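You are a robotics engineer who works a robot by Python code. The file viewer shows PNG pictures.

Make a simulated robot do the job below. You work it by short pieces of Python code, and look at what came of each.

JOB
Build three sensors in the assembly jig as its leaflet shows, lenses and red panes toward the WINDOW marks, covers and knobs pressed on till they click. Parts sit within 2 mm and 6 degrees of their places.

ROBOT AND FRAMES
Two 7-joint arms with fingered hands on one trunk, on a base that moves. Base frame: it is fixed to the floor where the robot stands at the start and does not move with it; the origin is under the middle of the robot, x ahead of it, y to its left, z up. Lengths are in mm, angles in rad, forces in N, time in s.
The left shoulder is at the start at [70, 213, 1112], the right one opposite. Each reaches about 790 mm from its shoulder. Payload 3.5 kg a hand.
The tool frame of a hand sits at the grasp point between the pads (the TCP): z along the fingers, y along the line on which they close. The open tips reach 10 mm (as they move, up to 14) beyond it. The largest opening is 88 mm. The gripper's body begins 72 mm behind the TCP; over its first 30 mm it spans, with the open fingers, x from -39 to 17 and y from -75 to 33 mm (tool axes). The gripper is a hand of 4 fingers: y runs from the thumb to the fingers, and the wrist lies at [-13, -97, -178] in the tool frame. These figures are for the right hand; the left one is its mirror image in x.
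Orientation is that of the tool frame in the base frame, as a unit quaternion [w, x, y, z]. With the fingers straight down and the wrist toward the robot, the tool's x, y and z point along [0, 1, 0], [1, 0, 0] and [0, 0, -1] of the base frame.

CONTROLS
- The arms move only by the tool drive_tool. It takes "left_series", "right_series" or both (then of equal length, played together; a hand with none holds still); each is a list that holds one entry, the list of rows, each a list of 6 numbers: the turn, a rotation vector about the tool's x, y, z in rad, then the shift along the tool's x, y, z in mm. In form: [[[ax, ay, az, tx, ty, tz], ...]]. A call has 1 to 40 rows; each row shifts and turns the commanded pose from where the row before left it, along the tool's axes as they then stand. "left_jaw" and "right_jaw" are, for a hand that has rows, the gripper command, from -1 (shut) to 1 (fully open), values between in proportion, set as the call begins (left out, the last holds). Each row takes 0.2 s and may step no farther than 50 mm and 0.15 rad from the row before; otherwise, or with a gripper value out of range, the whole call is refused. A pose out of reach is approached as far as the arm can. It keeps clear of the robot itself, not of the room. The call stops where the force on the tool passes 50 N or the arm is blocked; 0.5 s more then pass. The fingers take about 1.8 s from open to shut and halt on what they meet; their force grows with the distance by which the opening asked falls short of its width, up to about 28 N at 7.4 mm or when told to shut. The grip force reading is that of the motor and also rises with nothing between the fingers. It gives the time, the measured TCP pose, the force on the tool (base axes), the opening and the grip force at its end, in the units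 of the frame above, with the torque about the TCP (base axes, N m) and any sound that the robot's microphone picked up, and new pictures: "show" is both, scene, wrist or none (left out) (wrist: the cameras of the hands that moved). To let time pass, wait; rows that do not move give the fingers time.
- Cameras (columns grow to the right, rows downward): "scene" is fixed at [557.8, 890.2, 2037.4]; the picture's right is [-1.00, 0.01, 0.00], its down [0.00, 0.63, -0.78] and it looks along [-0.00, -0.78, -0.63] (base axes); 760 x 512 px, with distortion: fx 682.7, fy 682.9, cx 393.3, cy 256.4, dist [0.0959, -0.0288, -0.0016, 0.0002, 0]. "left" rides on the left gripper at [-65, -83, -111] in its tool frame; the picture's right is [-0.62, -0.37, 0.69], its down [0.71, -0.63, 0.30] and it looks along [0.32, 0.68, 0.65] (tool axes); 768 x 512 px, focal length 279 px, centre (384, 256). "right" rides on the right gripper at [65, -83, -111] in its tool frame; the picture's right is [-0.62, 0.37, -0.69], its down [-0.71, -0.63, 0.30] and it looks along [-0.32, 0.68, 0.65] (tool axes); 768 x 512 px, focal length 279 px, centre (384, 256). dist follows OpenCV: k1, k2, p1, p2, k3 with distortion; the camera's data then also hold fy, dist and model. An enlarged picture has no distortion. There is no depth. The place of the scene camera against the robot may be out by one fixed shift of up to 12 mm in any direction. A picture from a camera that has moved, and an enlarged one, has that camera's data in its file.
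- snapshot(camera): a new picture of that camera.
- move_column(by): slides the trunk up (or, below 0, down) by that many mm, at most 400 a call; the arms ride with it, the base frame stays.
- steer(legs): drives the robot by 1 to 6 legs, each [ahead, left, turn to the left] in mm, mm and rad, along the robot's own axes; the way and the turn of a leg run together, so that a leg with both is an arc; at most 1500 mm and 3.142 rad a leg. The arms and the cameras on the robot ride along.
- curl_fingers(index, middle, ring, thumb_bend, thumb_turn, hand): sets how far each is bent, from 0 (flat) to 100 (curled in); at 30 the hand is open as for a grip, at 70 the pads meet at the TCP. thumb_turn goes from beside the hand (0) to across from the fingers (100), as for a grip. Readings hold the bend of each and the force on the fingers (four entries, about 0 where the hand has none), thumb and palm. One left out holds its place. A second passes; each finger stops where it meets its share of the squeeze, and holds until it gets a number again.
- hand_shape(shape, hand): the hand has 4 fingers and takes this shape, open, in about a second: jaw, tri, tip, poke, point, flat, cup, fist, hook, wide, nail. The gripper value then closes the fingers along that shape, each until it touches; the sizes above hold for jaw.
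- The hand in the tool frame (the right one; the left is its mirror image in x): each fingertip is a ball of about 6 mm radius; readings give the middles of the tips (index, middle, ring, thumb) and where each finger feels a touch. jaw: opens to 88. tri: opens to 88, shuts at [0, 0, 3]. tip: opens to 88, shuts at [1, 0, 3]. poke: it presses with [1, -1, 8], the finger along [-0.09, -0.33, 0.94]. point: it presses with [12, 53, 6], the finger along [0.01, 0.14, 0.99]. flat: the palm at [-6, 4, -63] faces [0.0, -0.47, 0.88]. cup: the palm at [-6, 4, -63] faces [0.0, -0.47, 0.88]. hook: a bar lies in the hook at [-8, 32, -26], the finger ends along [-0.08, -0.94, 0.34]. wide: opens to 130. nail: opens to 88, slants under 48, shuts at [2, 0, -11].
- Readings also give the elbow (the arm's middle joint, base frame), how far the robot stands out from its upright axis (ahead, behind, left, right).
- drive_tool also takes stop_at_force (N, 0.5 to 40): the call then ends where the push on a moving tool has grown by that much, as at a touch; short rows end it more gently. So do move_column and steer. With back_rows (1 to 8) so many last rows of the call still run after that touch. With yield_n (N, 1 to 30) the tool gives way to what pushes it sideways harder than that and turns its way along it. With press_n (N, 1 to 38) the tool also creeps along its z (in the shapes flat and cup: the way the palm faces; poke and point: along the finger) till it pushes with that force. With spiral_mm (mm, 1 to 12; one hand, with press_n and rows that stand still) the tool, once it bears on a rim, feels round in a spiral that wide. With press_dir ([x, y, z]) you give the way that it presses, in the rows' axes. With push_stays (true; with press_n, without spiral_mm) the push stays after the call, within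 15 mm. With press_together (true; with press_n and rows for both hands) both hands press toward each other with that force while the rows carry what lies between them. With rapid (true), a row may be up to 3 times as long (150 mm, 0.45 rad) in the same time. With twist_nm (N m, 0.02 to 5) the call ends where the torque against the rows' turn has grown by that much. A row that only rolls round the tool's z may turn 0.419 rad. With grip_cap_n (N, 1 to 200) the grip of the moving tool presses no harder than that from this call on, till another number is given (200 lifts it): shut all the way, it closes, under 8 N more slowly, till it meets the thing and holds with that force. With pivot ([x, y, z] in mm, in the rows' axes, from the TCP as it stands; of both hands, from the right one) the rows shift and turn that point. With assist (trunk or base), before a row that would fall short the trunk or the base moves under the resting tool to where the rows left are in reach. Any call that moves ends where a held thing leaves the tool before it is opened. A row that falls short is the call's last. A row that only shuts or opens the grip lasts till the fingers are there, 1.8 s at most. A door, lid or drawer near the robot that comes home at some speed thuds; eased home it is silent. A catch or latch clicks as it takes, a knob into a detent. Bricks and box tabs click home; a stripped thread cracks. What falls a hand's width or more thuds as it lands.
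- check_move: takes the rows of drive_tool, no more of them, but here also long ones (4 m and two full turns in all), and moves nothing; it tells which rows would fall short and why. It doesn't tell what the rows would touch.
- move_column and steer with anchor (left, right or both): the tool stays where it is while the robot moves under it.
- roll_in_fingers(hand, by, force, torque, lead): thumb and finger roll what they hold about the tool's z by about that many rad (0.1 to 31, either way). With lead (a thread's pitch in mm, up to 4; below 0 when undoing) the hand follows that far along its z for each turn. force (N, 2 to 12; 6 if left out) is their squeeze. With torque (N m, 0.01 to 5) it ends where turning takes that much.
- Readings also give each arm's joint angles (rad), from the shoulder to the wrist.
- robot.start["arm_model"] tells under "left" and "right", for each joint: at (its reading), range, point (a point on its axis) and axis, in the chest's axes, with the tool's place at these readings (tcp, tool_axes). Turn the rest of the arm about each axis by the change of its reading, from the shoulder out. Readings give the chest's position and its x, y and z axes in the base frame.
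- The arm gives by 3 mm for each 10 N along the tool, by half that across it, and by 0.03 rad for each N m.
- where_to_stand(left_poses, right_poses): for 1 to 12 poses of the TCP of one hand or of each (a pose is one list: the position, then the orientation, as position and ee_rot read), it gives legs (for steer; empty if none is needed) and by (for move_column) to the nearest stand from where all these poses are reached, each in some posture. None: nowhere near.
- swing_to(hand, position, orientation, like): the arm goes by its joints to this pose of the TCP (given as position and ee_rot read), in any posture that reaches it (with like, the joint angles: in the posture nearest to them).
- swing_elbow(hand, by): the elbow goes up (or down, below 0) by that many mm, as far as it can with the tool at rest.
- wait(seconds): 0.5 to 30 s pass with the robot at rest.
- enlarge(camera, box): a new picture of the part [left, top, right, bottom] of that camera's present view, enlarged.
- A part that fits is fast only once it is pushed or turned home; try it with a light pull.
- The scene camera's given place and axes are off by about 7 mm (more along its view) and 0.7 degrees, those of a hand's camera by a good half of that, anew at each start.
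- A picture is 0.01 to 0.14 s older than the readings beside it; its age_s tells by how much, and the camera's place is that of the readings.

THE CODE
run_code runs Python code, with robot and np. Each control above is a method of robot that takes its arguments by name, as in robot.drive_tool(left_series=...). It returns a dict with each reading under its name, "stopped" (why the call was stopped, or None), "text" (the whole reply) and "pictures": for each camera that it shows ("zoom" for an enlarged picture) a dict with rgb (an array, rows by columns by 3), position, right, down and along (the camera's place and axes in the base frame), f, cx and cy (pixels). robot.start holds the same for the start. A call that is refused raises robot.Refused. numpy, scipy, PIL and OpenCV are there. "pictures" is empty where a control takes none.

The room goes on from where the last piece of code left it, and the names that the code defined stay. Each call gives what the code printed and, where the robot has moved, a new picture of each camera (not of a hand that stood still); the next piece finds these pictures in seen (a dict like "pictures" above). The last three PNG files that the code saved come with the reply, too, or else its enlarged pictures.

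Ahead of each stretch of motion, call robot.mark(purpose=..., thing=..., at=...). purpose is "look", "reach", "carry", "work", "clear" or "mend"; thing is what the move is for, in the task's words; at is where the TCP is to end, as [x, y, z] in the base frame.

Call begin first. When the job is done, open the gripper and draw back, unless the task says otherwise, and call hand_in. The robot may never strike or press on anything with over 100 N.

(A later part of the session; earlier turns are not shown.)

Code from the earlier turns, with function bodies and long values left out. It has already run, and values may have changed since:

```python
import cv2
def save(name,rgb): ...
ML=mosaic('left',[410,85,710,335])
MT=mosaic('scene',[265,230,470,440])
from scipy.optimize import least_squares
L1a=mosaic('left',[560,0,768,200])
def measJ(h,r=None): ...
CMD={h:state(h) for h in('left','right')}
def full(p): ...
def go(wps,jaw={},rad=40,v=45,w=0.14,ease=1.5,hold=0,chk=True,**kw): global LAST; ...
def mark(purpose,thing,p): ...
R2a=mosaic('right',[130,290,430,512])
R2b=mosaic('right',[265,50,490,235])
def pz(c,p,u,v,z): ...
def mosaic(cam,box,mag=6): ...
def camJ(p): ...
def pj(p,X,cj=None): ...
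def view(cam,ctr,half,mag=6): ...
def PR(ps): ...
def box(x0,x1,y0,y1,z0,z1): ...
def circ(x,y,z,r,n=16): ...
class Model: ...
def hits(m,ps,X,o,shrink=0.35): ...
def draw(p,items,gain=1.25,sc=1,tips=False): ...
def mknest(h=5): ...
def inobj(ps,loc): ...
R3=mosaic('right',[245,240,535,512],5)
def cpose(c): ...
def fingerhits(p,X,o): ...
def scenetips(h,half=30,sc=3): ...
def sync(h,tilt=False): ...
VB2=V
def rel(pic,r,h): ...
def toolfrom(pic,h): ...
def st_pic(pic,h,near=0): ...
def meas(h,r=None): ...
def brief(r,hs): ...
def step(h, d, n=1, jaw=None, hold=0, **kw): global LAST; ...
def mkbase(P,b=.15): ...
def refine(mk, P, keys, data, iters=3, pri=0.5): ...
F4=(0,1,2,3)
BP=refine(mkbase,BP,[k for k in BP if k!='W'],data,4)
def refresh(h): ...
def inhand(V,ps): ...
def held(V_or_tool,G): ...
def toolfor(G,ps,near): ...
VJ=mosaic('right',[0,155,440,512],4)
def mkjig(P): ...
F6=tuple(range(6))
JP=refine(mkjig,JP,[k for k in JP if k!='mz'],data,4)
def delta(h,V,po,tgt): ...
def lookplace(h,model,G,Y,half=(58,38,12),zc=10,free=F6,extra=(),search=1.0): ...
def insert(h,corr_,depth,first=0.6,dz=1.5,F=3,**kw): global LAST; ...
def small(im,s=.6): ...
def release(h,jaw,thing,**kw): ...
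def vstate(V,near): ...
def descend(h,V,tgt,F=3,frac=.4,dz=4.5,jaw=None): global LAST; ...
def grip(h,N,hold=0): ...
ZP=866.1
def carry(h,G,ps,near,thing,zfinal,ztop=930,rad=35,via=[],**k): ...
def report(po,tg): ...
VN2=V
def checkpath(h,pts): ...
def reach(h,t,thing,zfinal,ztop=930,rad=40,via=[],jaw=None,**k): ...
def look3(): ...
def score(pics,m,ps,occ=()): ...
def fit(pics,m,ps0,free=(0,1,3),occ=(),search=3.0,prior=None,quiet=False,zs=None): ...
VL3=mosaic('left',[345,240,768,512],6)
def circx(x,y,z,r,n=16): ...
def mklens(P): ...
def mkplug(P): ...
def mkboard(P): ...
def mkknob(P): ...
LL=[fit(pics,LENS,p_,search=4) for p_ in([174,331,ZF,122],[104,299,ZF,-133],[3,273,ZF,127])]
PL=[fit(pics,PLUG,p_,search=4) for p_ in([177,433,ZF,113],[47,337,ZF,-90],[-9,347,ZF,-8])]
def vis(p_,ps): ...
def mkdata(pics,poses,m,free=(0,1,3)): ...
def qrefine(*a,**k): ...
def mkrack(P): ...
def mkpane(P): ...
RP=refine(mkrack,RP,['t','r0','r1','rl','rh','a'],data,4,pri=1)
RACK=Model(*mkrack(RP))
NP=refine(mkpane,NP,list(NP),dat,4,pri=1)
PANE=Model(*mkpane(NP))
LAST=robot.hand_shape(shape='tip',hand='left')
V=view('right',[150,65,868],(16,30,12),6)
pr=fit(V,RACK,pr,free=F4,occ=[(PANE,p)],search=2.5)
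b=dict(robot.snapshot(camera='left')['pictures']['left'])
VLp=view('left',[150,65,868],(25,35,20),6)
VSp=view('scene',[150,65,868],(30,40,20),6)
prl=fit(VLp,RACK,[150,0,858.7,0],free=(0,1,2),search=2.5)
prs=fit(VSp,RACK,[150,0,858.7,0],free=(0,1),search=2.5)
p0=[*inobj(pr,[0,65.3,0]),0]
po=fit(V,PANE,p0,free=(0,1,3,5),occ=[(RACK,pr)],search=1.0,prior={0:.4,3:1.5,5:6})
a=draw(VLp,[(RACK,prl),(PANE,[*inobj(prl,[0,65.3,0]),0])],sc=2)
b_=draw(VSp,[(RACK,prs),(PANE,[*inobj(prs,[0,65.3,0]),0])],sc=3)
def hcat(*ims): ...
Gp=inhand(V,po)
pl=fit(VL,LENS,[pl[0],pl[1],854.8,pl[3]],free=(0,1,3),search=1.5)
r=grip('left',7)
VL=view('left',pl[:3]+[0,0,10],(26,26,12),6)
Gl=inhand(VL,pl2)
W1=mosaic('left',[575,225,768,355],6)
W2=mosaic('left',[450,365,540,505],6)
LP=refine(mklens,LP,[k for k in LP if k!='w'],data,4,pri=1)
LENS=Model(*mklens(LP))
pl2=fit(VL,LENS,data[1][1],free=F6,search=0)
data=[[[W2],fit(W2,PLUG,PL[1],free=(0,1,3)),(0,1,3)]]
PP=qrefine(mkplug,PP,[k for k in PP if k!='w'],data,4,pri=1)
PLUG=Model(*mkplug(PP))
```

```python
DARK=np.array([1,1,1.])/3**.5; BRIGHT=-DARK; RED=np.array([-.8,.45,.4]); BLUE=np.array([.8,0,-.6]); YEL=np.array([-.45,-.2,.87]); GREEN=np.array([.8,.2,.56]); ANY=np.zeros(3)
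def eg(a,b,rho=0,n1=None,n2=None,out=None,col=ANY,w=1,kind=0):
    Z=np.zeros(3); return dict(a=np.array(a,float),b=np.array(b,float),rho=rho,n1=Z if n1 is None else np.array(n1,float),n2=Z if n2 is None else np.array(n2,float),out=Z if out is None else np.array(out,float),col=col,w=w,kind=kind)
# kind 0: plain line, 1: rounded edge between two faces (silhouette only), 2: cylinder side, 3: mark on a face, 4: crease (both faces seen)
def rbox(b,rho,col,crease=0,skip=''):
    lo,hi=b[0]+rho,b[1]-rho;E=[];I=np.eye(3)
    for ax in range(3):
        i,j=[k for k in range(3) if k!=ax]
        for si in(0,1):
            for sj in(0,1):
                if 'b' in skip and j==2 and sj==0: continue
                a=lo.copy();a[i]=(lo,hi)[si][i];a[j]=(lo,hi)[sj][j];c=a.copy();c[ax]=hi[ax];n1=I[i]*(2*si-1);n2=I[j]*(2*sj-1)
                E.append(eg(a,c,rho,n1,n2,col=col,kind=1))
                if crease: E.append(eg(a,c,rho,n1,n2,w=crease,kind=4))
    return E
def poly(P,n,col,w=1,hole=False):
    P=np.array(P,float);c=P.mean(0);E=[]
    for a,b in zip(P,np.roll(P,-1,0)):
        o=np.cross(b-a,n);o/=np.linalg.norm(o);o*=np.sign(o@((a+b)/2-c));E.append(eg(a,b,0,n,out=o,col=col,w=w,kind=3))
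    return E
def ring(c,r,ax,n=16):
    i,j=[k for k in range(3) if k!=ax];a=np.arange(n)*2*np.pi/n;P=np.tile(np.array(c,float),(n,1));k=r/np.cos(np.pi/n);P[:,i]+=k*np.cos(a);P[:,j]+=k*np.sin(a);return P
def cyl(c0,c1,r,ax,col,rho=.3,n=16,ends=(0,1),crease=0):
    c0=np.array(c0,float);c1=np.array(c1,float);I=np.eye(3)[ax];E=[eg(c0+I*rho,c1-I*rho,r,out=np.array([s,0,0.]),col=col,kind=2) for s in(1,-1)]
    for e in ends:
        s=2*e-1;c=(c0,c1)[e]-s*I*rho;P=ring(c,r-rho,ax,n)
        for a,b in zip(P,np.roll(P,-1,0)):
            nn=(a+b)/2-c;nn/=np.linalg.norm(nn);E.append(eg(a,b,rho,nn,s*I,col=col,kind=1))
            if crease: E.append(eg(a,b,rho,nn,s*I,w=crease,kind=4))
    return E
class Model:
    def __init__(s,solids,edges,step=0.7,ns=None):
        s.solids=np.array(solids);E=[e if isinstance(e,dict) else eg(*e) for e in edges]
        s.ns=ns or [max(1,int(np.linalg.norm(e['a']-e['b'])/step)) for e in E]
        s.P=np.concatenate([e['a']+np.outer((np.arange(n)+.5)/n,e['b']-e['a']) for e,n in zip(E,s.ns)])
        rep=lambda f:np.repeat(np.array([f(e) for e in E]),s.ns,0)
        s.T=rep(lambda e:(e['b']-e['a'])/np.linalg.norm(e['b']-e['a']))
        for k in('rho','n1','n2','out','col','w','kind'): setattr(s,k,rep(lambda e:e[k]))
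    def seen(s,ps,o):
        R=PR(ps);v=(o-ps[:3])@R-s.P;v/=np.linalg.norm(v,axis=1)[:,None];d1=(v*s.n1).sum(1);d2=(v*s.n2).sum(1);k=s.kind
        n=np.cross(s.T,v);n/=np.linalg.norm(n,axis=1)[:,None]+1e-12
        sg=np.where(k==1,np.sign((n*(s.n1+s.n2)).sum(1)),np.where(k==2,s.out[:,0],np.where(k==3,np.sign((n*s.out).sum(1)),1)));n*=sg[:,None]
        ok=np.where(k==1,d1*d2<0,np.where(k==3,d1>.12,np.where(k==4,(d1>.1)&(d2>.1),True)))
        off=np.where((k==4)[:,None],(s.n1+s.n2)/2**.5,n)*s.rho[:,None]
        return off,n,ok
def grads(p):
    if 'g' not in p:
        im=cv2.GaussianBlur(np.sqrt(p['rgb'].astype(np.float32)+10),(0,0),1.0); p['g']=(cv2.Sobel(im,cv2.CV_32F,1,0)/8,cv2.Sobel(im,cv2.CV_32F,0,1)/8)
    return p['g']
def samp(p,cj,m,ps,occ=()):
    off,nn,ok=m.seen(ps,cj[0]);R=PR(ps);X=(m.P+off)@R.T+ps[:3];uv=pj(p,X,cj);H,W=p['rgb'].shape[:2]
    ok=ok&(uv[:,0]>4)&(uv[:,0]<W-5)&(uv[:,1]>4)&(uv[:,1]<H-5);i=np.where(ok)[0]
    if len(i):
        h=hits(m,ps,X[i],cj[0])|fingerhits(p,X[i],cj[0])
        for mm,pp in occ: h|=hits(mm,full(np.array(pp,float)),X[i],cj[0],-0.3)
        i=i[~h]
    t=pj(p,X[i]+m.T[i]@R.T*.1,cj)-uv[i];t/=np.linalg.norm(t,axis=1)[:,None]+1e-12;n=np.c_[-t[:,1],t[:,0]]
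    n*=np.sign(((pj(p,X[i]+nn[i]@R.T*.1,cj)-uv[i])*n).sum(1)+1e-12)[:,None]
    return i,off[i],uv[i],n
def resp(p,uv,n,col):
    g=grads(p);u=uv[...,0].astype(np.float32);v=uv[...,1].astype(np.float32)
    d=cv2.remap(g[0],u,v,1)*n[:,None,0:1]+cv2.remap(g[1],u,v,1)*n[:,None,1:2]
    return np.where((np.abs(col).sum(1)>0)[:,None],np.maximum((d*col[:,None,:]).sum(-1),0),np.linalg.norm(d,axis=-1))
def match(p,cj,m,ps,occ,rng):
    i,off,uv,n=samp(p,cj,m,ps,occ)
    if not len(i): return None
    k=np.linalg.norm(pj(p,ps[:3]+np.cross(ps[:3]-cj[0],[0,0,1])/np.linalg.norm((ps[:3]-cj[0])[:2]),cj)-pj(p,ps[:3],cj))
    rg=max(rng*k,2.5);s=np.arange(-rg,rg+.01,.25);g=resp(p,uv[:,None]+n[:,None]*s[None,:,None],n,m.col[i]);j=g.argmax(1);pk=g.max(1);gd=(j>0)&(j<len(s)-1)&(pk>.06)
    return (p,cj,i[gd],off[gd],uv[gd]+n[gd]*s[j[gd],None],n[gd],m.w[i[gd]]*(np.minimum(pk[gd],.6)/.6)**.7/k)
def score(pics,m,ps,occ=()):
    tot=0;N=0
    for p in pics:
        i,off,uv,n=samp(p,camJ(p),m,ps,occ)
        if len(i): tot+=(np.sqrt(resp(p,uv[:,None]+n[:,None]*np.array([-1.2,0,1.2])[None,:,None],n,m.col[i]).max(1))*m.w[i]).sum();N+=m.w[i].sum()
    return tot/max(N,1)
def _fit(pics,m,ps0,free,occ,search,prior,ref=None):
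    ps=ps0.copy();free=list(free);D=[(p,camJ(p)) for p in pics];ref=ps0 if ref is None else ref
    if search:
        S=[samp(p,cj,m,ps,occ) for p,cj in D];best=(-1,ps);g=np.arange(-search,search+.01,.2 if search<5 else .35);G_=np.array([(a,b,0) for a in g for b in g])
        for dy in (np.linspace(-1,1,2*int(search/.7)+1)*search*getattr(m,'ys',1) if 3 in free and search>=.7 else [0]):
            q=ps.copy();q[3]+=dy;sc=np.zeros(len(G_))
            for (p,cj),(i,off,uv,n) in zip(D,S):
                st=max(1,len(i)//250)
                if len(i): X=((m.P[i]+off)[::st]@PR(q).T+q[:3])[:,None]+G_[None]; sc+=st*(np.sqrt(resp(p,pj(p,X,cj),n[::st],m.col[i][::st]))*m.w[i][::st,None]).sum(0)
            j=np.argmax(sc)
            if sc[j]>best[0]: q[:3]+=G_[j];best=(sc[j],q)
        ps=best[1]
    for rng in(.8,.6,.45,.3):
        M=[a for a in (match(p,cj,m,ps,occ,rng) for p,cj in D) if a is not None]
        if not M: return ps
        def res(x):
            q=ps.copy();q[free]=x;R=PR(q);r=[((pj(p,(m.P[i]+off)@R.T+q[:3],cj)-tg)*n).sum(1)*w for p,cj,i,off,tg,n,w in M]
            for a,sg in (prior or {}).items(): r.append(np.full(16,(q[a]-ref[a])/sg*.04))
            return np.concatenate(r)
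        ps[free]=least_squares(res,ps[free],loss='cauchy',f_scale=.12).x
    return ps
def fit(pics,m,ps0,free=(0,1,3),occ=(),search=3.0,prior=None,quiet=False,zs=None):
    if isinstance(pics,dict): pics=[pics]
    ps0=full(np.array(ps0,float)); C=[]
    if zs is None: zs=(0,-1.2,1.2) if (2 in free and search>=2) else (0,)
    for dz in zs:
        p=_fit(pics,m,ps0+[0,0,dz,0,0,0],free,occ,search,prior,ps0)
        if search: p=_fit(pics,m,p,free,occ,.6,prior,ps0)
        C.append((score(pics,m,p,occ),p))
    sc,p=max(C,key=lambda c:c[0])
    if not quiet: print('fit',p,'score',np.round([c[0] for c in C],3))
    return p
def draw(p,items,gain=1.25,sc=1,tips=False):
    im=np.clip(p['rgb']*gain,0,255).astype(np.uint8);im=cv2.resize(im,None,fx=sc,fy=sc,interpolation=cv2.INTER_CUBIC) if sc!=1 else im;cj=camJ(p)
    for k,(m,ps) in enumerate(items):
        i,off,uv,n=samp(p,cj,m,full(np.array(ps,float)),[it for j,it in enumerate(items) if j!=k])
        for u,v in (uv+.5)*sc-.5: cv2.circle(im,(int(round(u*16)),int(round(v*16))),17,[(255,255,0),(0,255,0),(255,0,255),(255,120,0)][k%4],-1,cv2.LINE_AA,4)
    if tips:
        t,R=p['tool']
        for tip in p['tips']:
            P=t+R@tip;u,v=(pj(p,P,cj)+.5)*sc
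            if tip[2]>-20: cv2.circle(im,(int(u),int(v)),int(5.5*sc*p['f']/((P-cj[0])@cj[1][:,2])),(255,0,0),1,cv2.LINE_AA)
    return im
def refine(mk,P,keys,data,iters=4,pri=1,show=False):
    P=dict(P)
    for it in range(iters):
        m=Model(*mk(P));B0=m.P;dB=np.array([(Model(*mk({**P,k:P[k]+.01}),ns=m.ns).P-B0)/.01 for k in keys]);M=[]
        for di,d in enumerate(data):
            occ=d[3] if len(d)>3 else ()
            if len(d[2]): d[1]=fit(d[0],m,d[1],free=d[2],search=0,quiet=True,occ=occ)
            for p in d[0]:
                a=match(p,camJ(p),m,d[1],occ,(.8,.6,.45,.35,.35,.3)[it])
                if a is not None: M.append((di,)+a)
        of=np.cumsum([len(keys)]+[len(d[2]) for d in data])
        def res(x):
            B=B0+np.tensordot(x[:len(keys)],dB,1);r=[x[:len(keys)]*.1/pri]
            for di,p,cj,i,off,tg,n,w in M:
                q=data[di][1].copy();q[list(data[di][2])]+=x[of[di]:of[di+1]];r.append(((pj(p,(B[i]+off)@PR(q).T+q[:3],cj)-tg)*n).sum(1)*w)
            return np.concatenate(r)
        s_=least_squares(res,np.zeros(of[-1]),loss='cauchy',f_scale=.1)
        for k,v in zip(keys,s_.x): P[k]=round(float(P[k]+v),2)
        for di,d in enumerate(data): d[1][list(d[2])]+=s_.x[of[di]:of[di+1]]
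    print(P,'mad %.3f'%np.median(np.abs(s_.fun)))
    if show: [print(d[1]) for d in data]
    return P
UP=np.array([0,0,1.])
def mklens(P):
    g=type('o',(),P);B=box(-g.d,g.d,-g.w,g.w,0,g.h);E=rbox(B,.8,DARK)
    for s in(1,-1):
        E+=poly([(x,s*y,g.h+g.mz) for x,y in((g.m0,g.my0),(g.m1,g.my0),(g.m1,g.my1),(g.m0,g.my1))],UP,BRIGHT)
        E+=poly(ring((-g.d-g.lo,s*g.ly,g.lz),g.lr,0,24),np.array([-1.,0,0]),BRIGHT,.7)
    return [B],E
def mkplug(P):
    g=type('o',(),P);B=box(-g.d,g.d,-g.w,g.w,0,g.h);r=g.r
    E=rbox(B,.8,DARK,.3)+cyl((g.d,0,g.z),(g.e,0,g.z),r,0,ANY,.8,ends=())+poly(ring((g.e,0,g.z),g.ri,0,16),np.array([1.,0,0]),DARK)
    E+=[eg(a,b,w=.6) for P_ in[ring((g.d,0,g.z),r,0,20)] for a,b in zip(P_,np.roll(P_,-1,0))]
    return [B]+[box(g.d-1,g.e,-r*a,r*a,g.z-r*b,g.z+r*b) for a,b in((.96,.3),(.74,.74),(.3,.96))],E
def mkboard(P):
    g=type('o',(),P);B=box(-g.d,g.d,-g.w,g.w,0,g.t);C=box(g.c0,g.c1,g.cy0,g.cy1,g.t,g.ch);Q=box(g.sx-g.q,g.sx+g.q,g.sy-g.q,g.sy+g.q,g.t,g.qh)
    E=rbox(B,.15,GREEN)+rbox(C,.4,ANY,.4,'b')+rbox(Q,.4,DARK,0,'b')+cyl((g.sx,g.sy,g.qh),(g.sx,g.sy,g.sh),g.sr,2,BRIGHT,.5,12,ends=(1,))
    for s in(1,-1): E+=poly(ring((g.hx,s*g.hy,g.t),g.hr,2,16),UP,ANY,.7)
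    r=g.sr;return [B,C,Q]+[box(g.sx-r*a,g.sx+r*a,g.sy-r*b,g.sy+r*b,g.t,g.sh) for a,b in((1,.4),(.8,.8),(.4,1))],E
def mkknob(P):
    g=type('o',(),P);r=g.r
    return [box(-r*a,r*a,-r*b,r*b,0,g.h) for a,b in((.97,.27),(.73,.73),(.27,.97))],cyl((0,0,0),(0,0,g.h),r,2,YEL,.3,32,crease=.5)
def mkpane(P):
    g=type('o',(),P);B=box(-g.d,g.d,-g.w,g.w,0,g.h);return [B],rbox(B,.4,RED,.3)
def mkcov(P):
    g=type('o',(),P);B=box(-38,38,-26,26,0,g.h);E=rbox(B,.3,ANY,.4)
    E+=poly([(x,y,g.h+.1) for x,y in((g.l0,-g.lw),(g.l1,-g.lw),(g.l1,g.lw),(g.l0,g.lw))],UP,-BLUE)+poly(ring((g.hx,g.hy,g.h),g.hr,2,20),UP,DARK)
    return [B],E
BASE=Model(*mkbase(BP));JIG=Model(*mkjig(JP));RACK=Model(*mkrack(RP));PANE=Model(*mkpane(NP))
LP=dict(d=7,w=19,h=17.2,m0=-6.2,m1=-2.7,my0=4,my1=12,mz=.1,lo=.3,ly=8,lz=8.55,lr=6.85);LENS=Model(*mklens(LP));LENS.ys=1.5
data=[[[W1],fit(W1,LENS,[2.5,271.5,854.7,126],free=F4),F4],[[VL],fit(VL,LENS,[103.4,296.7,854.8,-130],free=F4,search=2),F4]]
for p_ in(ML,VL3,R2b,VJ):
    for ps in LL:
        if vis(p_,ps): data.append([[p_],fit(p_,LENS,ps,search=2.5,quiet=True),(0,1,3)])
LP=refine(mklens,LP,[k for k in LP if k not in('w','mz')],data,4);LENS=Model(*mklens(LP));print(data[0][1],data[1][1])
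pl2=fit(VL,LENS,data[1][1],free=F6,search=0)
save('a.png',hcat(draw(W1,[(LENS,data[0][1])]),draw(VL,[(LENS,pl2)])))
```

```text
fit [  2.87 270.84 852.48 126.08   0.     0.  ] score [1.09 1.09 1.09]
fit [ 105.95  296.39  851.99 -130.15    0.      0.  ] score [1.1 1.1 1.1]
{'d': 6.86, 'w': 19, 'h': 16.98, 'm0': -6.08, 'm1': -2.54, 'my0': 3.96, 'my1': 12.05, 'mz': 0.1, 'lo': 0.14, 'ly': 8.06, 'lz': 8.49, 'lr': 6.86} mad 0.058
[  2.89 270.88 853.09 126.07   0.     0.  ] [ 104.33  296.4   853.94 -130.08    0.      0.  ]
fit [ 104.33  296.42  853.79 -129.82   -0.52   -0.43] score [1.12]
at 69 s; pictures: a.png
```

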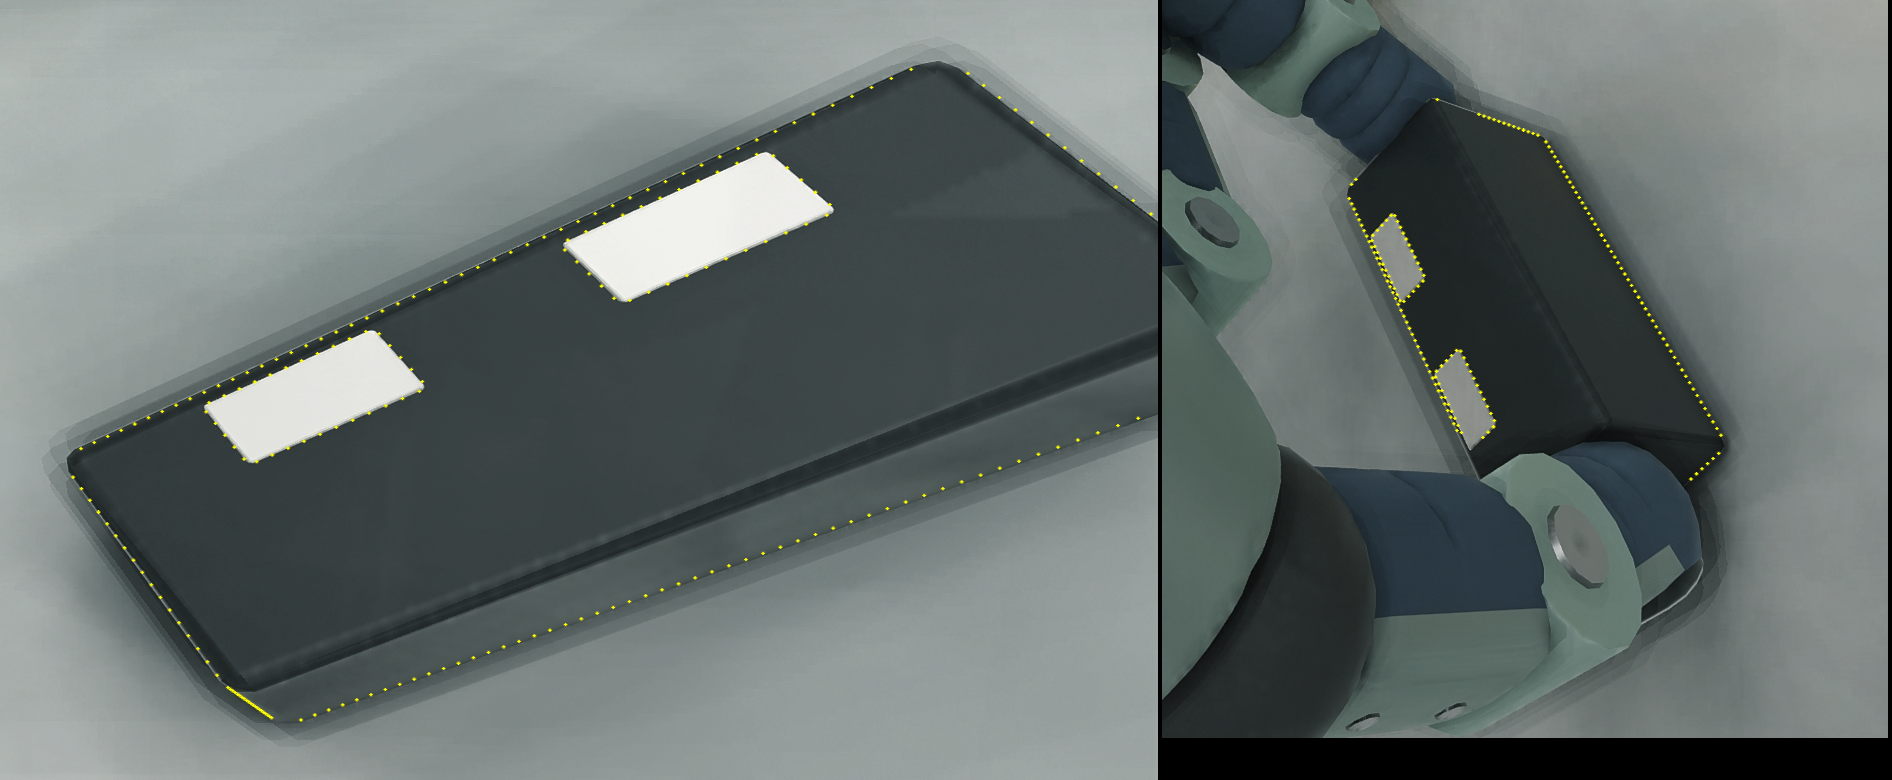

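```python
Gl=inhand(VL,pl2)
refresh('left');refresh('right');sync('left');sync('right')
t=toolfor(Gp,full([-33.5,99.3,ZP+17,0]),0); t[3:]=0; print(t)
c=CMD['right'].copy();cl=CMD['left'].copy()
mark('carry','red pane',t-[0,0,14,0,0,0])
r=go({'right':[(c[0],c[1],922,*c[3:]),(t[0],t[1],922,0),t],'left':[(cl[0],cl[1],925,*cl[3:]),(20,295,925,-45)]},rad=22)
print(r['right_fingertips'])
V=view('right',[-8,100,ZP+12],(52,36,14),6)
VO=view('left',[-8,100,ZP+12],(55,40,16),6)
pg=fit(V,JIG,[0,0,ZP,0],free=F4,occ=[(BASE,[0,100,ZP,0]),(PANE,held(V,Gp))])
pb=fit(V,BASE,[*inobj(pg,[0,100,.4]),pg[3]],free=F4,occ=[(PANE,held(V,Gp)),(JIG,pg)],search=1.5)
po=fit(V,PANE,held(V,Gp),free=(0,1,3,5),search=2)
save('a.png',small(draw(V,[(PANE,po),(JIG,pg),(BASE,pb)]),.8)); save('b.png',draw(VO,[(PANE,po),(JIG,pg),(BASE,pb)]))
```

```text
[-32.7   98.66 898.47   0.     0.     0.  ]
right t=71.7 at [-31.96  98.3  900.13   0.06   0.24   0.28] err [ 0.74 -0.36  1.65  0.06  0.24  0.28] F [0.79 0.43 0.7 ] gap 1.3 grip 6.2 ff [2.4, 3.0, 0.0, 0.1, 5.6, 0.0]
left t=71.7 at [ 20.52 296.16 927.07 -44.97   0.14   0.16] err [0.52 1.16 2.07 0.03 0.14 0.16] F [-0.45  0.03 -0.2 ] gap 34.4 grip 7.2 ff [6.6, 0.0, 0.1, 0.0, 6.6, 0.1]
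[[6.7, 4.7, 2.3], [-8.3, 4.2, 2.6], [-21.9, -2.9, -55.7], [0.3, -8.4, 2.0]]
fit [ -0.22   0.11 866.22  -0.13   0.     0.  ] score [0.97 0.97 0.97]
fit [ -0.73  99.66 866.75  -0.13   0.     0.  ] score [0.86]
fit [-33.22  98.68 884.75  -2.89  -0.1    2.52] score [0.85]
at 72 s; pictures: scene, right, left, a.png, b.png
```

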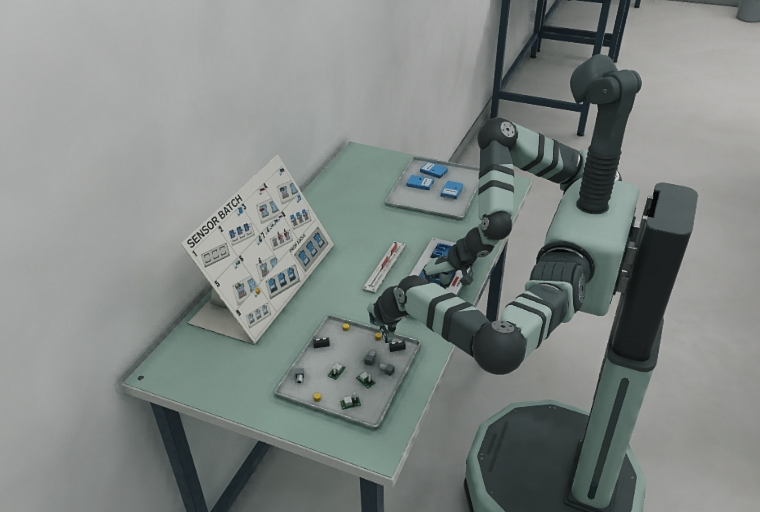

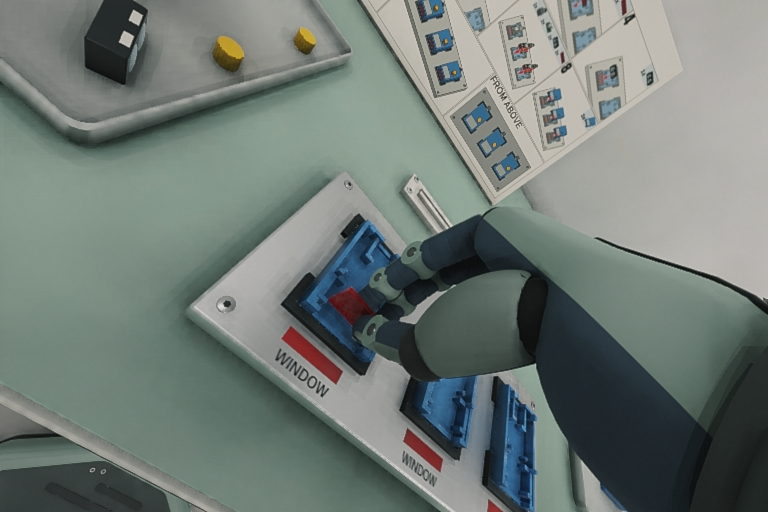

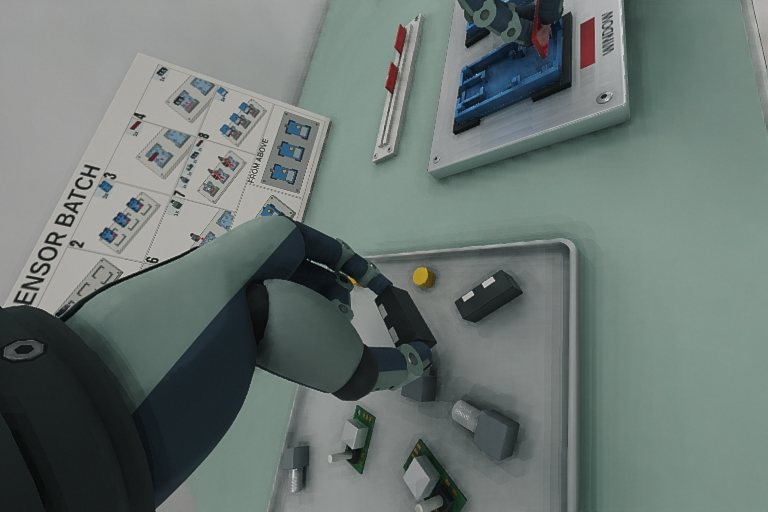

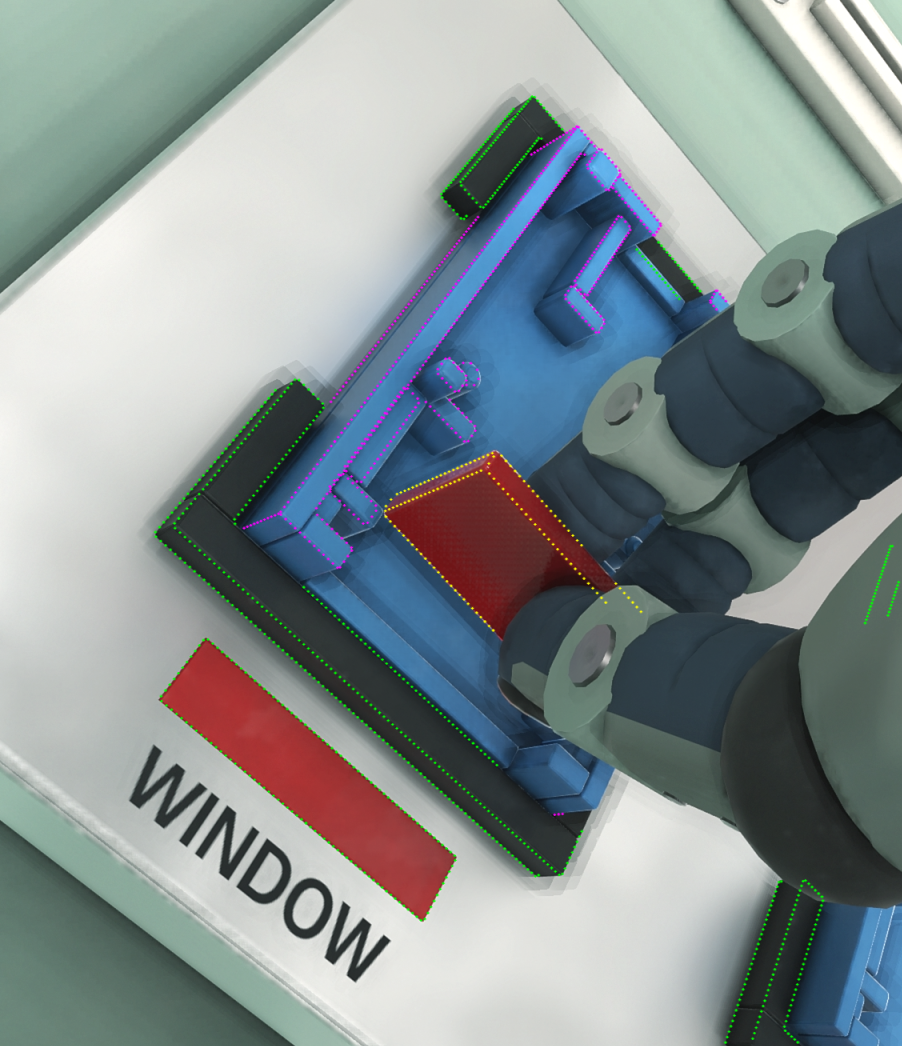

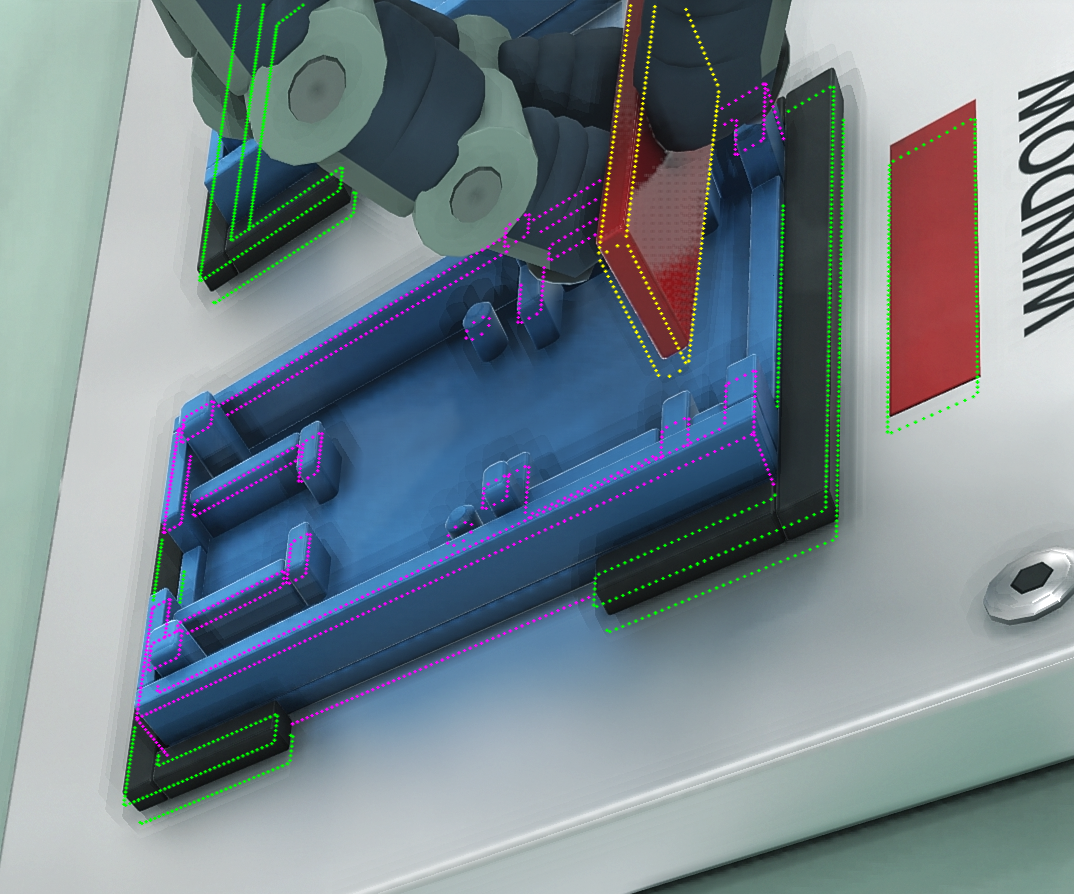

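```python
_camJ=camJ
def camJ(p): return p['cj'] if 'cj' in p else _camJ(p)
def handhits(tool,tips,cam,X,o,grow=0):
    h=np.zeros(len(X),bool);t,R=tool;d=X-o;L=np.linalg.norm(d,axis=1);d=d/L[:,None];sx=1 if cam=='right' else -1
    for i,tip in enumerate(tips):
        if i==3: ch=[(tip,6.8),(np.r_[tip[0]*.7,tip[1]*.75-11,tip[2]-16],9.0),(np.r_[-1*sx,tip[1]*.4-19,-42],9.5),(np.array([-2*sx,tip[1]*.15-26,-58]),15),(np.array([-8*sx,-15,-90]),28)]
        elif tip[2]>-20: ch=[(tip,6.3),(np.r_[tip[0],tip[1]*.8+10,tip[2]-12],7.8),(np.r_[tip[0],tip[1]*.6+21,-26],8),(np.r_[tip[0],30,-62],10)]
        else: ch=[(tip,7),(np.r_[tip[0],18,-28],8),(np.r_[tip[0],30,-62],10)]
        for (a,ra),(b,rb) in zip(ch[:-1],ch[1:]):
            for k in np.linspace(0,1,6):
                c=t+R@(a+(b-a)*k)-o;s=d@c;h|=(np.linalg.norm(c-d*s[:,None],axis=1)<ra+(rb-ra)*k+grow)&(s<L+3)&(s>0)
    return h
def fingerhits(p,X,o):
    h=np.zeros(len(X),bool)
    if 'tips' in p: h|=handhits(p['tool'],p['tips'],p['cam'],X,o)
    for a in p.get('others',()): h|=handhits(*a,X,o,.7)
    return h
_view=view
def view(cam,ctr,half,mag=6):
    for h in('left','right'): refresh(h)
    V=_view(cam,ctr,half,mag); V['others']=[(measJ(h),np.array(LAST[h+'_fingertips']),h) for h in('left','right') if h!=cam]; return V
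ZP=866.0
BASES={100:np.array([-.45,99.55,ZP+.45,0,0,0]),0:np.array([.06,.1,ZP+.45,0,0,0]),-100:np.array([-.2,-100.1,ZP+.45,0,0,0])}
PLACED=[]
def occl(): return [(BASE,b) for b in BASES.values()]+PLACED
def register(V,occ=(),quiet=False,search=3,m=None,nom=None):
    V.pop('cj',None); m=m or JIG; nom=full([0,0,ZP,0]) if nom is None else nom
    pg=fit(V,m,nom,free=F4,occ=occ,search=search,quiet=True)
    def apply(pg):
        o,R=camJ(V);Q=PR(nom)@PR(pg).T;V['cj']=(Q@(o-pg[:3])+nom[:3],Q@R)
        if 'tool' in V: V['tool']=(Q@(V['tool'][0]-pg[:3])+nom[:3],Q@V['tool'][1])
    apply(pg); p2=fit(V,m,nom,free=F6,occ=occ,search=0,prior={4:.25,5:.25},quiet=True); apply(p2)
    if not quiet: print('  reg',V['cam'],pg[:4]-nom[:4],p2-nom,'score %.2f'%score([V],m,nom,occ))
    return V
V['others']=[];VO['others']=[(measJ('right'),np.array(LAST['right_fingertips']),'right')]
oc=occl()+[(PANE,po)]
register(V,oc);register(VO,oc)
JG=(JIG,[0,0,ZP,0])
for pics in([V],[VO],[V,VO]): pb=fit(pics,BASE,BASES[100],free=F4,occ=[(PANE,po),JG],search=1)
p1=fit(V,PANE,held(V,Gp),free=(0,1,3,5),search=2)
po=fit([V,VO],PANE,p1,free=F6,search=1); print(inhand(V,po)[0],Gp[0])
save('a.png',hcat(draw(V,[(PANE,po),JG,(BASE,pb)])[350:1150,150:850],draw(VO,[(PANE,po),JG,(BASE,pb)])))
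```

```text
reg right [-0.22  0.11  0.22 -0.13] [-0.03  0.01 -0.02 -0.    0.03  0.04] score 1.00
  reg left [-0.4  -0.85  1.61  0.02] [ 0.19 -0.28 -0.24  0.06 -0.   -0.21] score 1.12
fit [ -0.79  99.57 866.57  -0.01   0.     0.  ] score [0.86]
fit [ -0.65 100.05 866.73  -0.     0.     0.  ] score [0.95]
fit [ -0.43  99.49 866.29  -0.01   0.     0.  ] score [0.91]
fit [-33.22  98.49 884.48  -2.77  -0.13   2.49] score [0.85]
fit [-33.13  98.13 884.31  -3.38  -1.27   3.11] score [0.83]
[-0.05 -1.11 15.55] [ 0.56 -0.66 15.38]
at 72 s; pictures: a.png
```

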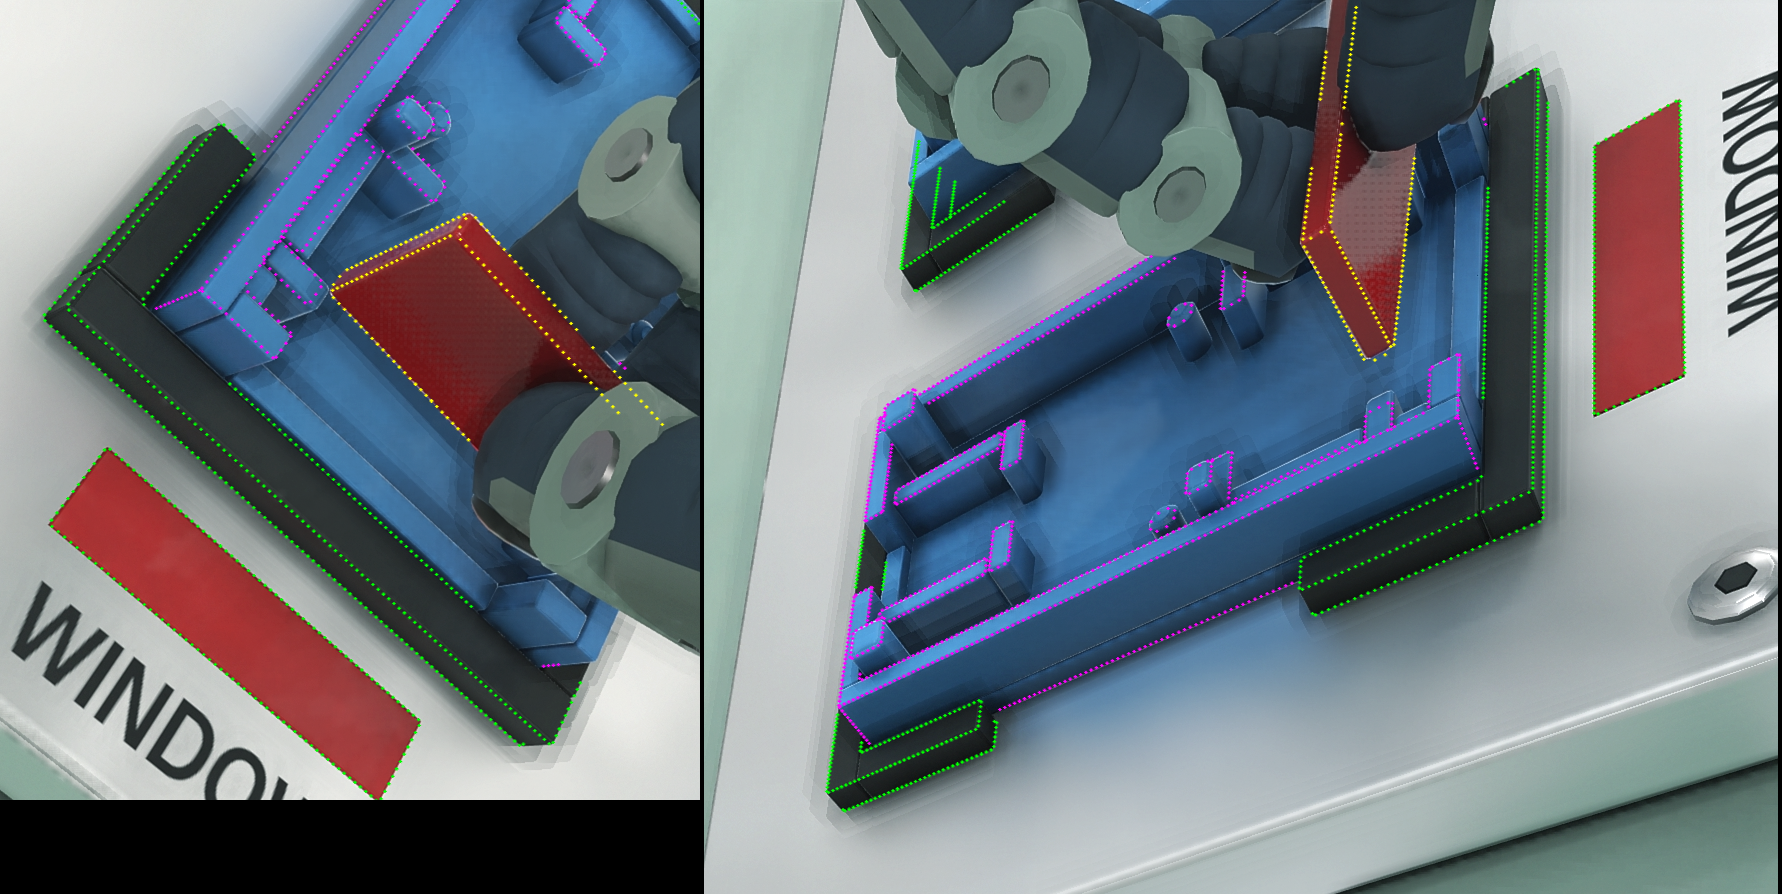

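```python
def mkbase2(P):
    g=type('o',(),P);L,W,H,t,r,rt=38,26,g.H,g.wt,g.rh,g.rt;S=[box(-L,L,-W,W,0,g.fl)];E=rbox(S[0],.3,BLUE)
    E=[e for e in E if e['a'][2]<1 and e['b'][2]<1]
    for s in(1,-1):
        Wl=[box(-L,L,s*(W-t),s*W,g.fl-1,H),box(L-t,L,s*g.notch,s*(W-t),g.fl-1,H),box(-L,-L+t,s*g.win,s*(W-t),g.fl-1,H)]
        I=[box(g.px0,g.px1,s*g.py0,s*g.py1,2,g.ph),box(g.qx0,g.qx1,s*g.qy0,s*g.qy1,2,g.ph),box(g.gx-rt,g.gx,s*g.gin,s*(g.gy+rt),2,r),box(g.gx,L-t,s*g.gy,s*(g.gy+rt),2,r),box(g.sx,g.sx1,s*g.sy,s*g.ly1,2,r),box(g.sx1,g.lx,s*g.ly,s*g.ly1,2,r),box(g.lx,g.lx+rt,s*g.lin,s*20,2,r),box(-L+t,g.sx,s*g.ey,s*(W-t),2,r)]
        for b in Wl: E+=rbox(b,.3,ANY,.6,'b')
        for b in I: E+=rbox(b,.6,ANY,.4,'b')
        E+=cyl((g.pinx,s*g.piny,g.fl),(g.pinx,s*g.piny,g.pinh),g.pinr,2,ANY,.7,10,ends=(1,))
        S+=Wl+I+[box(g.pinx-1.5,g.pinx+1.5,s*(g.piny-1.5),s*(g.piny+1.5),2,g.pinh)]
    S+=[box(-L,-L+t,-g.win,g.win,0,g.sill),box(L-t,L,-g.notch,g.notch,0,g.nsill)]
    E+=[e for b in S[-2:] for e in rbox(b,.3,ANY,.5,'b') if abs(e['a'][1]-e['b'][1])>5]
    return S,E
BP2=dict(H=13,wt=3,fl=3,rh=11,rt=3,notch=6.5,win=17,px0=29.5,px1=34.6,py0=17.5,py1=22.6,qx0=-13.4,qx1=-10.3,qy0=18.5,qy1=22.6,ph=16.6,gx=18.2,gy=9.4,gin=4.9,sx=-31,sx1=-27.9,sy=16.4,ly=19.7,ly1=22.7,lx=-13.3,lin=11.9,ey=20.6,pinx=-4.8,piny=16.6,pinh=10,pinr=1.75,sill=5,nsill=5)
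BASE2=Model(*mkbase2(BP2),step=.9)
VN2['others']=[];register(VN2,occl())
data=[[[V,VO],fit([V,VO],BASE2,[-.45,99.5,ZP,0],search=.6,occ=[(PANE,po),JG]),(0,1,3),[(PANE,po),JG]],[[VN2],fit(VN2,BASE2,[0,0,ZP,0],search=.6,occ=[JG]),(0,1,3),[JG]]]
for p_,ps in((R2a,[91.58,-344.48,855.1,1.03]),(VB2,[120.44,-347.79,854.7,.79]),(R3,[121.2,-347.5,854.3,.91]),(R3,[218.07,-324,855,-169.8]),(L1a,[219.28,-323.32,855.8,-169.83])):
    data.append([[p_],fit(p_,BASE2,ps,free=F4,search=.6),F4])
BP2=refine(mkbase2,BP2,[k for k in BP2 if k!='fl'],data,4,pri=.6,show=True);BASE2=Model(*mkbase2(BP2),step=.9)
save('a.png',hcat(draw(VN2,[(BASE2,data[1][1]),JG])[300:1350,450:1500],draw(V,[(BASE2,data[0][1]),(PANE,po),JG])[100:1150,150:950]))
```

```text
reg right [-0.74 -0.13 -0.31 -0.13] [ 0.04  0.11 -0.15  0.02  0.16 -0.15] score 1.17
fit [ -0.61  99.55 866.     0.02   0.     0.  ] score [0.79]
fit [  0.4    0.43 866.     0.04   0.     0.  ] score [0.75]
fit [  91.87 -344.26  854.14    1.02    0.      0.  ] score [0.79]
fit [ 120.62 -347.52  854.18    0.88    0.      0.  ] score [0.76]
fit [ 121.89 -347.16  853.53    0.84    0.      0.  ] score [0.74]
fit [ 221.45 -322.8   852.84 -169.87    0.      0.  ] score [0.85]
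fit [ 220.08 -323.91  854.46 -169.82    0.      0.  ] score [0.84]
{'H': 12.57, 'wt': 2.99, 'fl': 3, 'rh': 10.71, 'rt': 2.94, 'notch': 6.64, 'win': 17.01, 'px0': 29.79, 'px1': 34.5, 'py0': 17.74, 'py1': 22.45, 'qx0': -13.29, 'qx1': -10.45, 'qy0': 18.71, 'qy1': 22.42, 'ph': 16.44, 'gx': 18.21, 'gy': 9.42, 'gin': 5.07, 'sx': -31.35, 'sx1': -28.01, 'sy': 16.25, 'ly': 19.07, 'ly1': 22.58, 'lx': -13.38, 'lin': 12.05, 'ey': 20.18, 'pinx': -5.01, 'piny': 16.52, 'pinh': 9.9, 'pinr': 1.83, 'sill': 5.57, 'nsill': 6.06} mad 0.047
[ -0.35  99.34 866.    -0.03   0.     0.  ]
[  0.5    0.71 866.     0.02   0.     0.  ]
[  91.8  -344.31  854.7     1.03    0.      0.  ]
[ 120.6  -347.58  854.67    0.83    0.      0.  ]
[ 121.78 -347.21  854.01    0.83    0.      0.  ]
[ 218.99 -323.65  854.81 -169.8     0.      0.  ]
[ 220.03 -323.94  854.84 -169.84    0.      0.  ]
at 72 s; pictures: a.png
```

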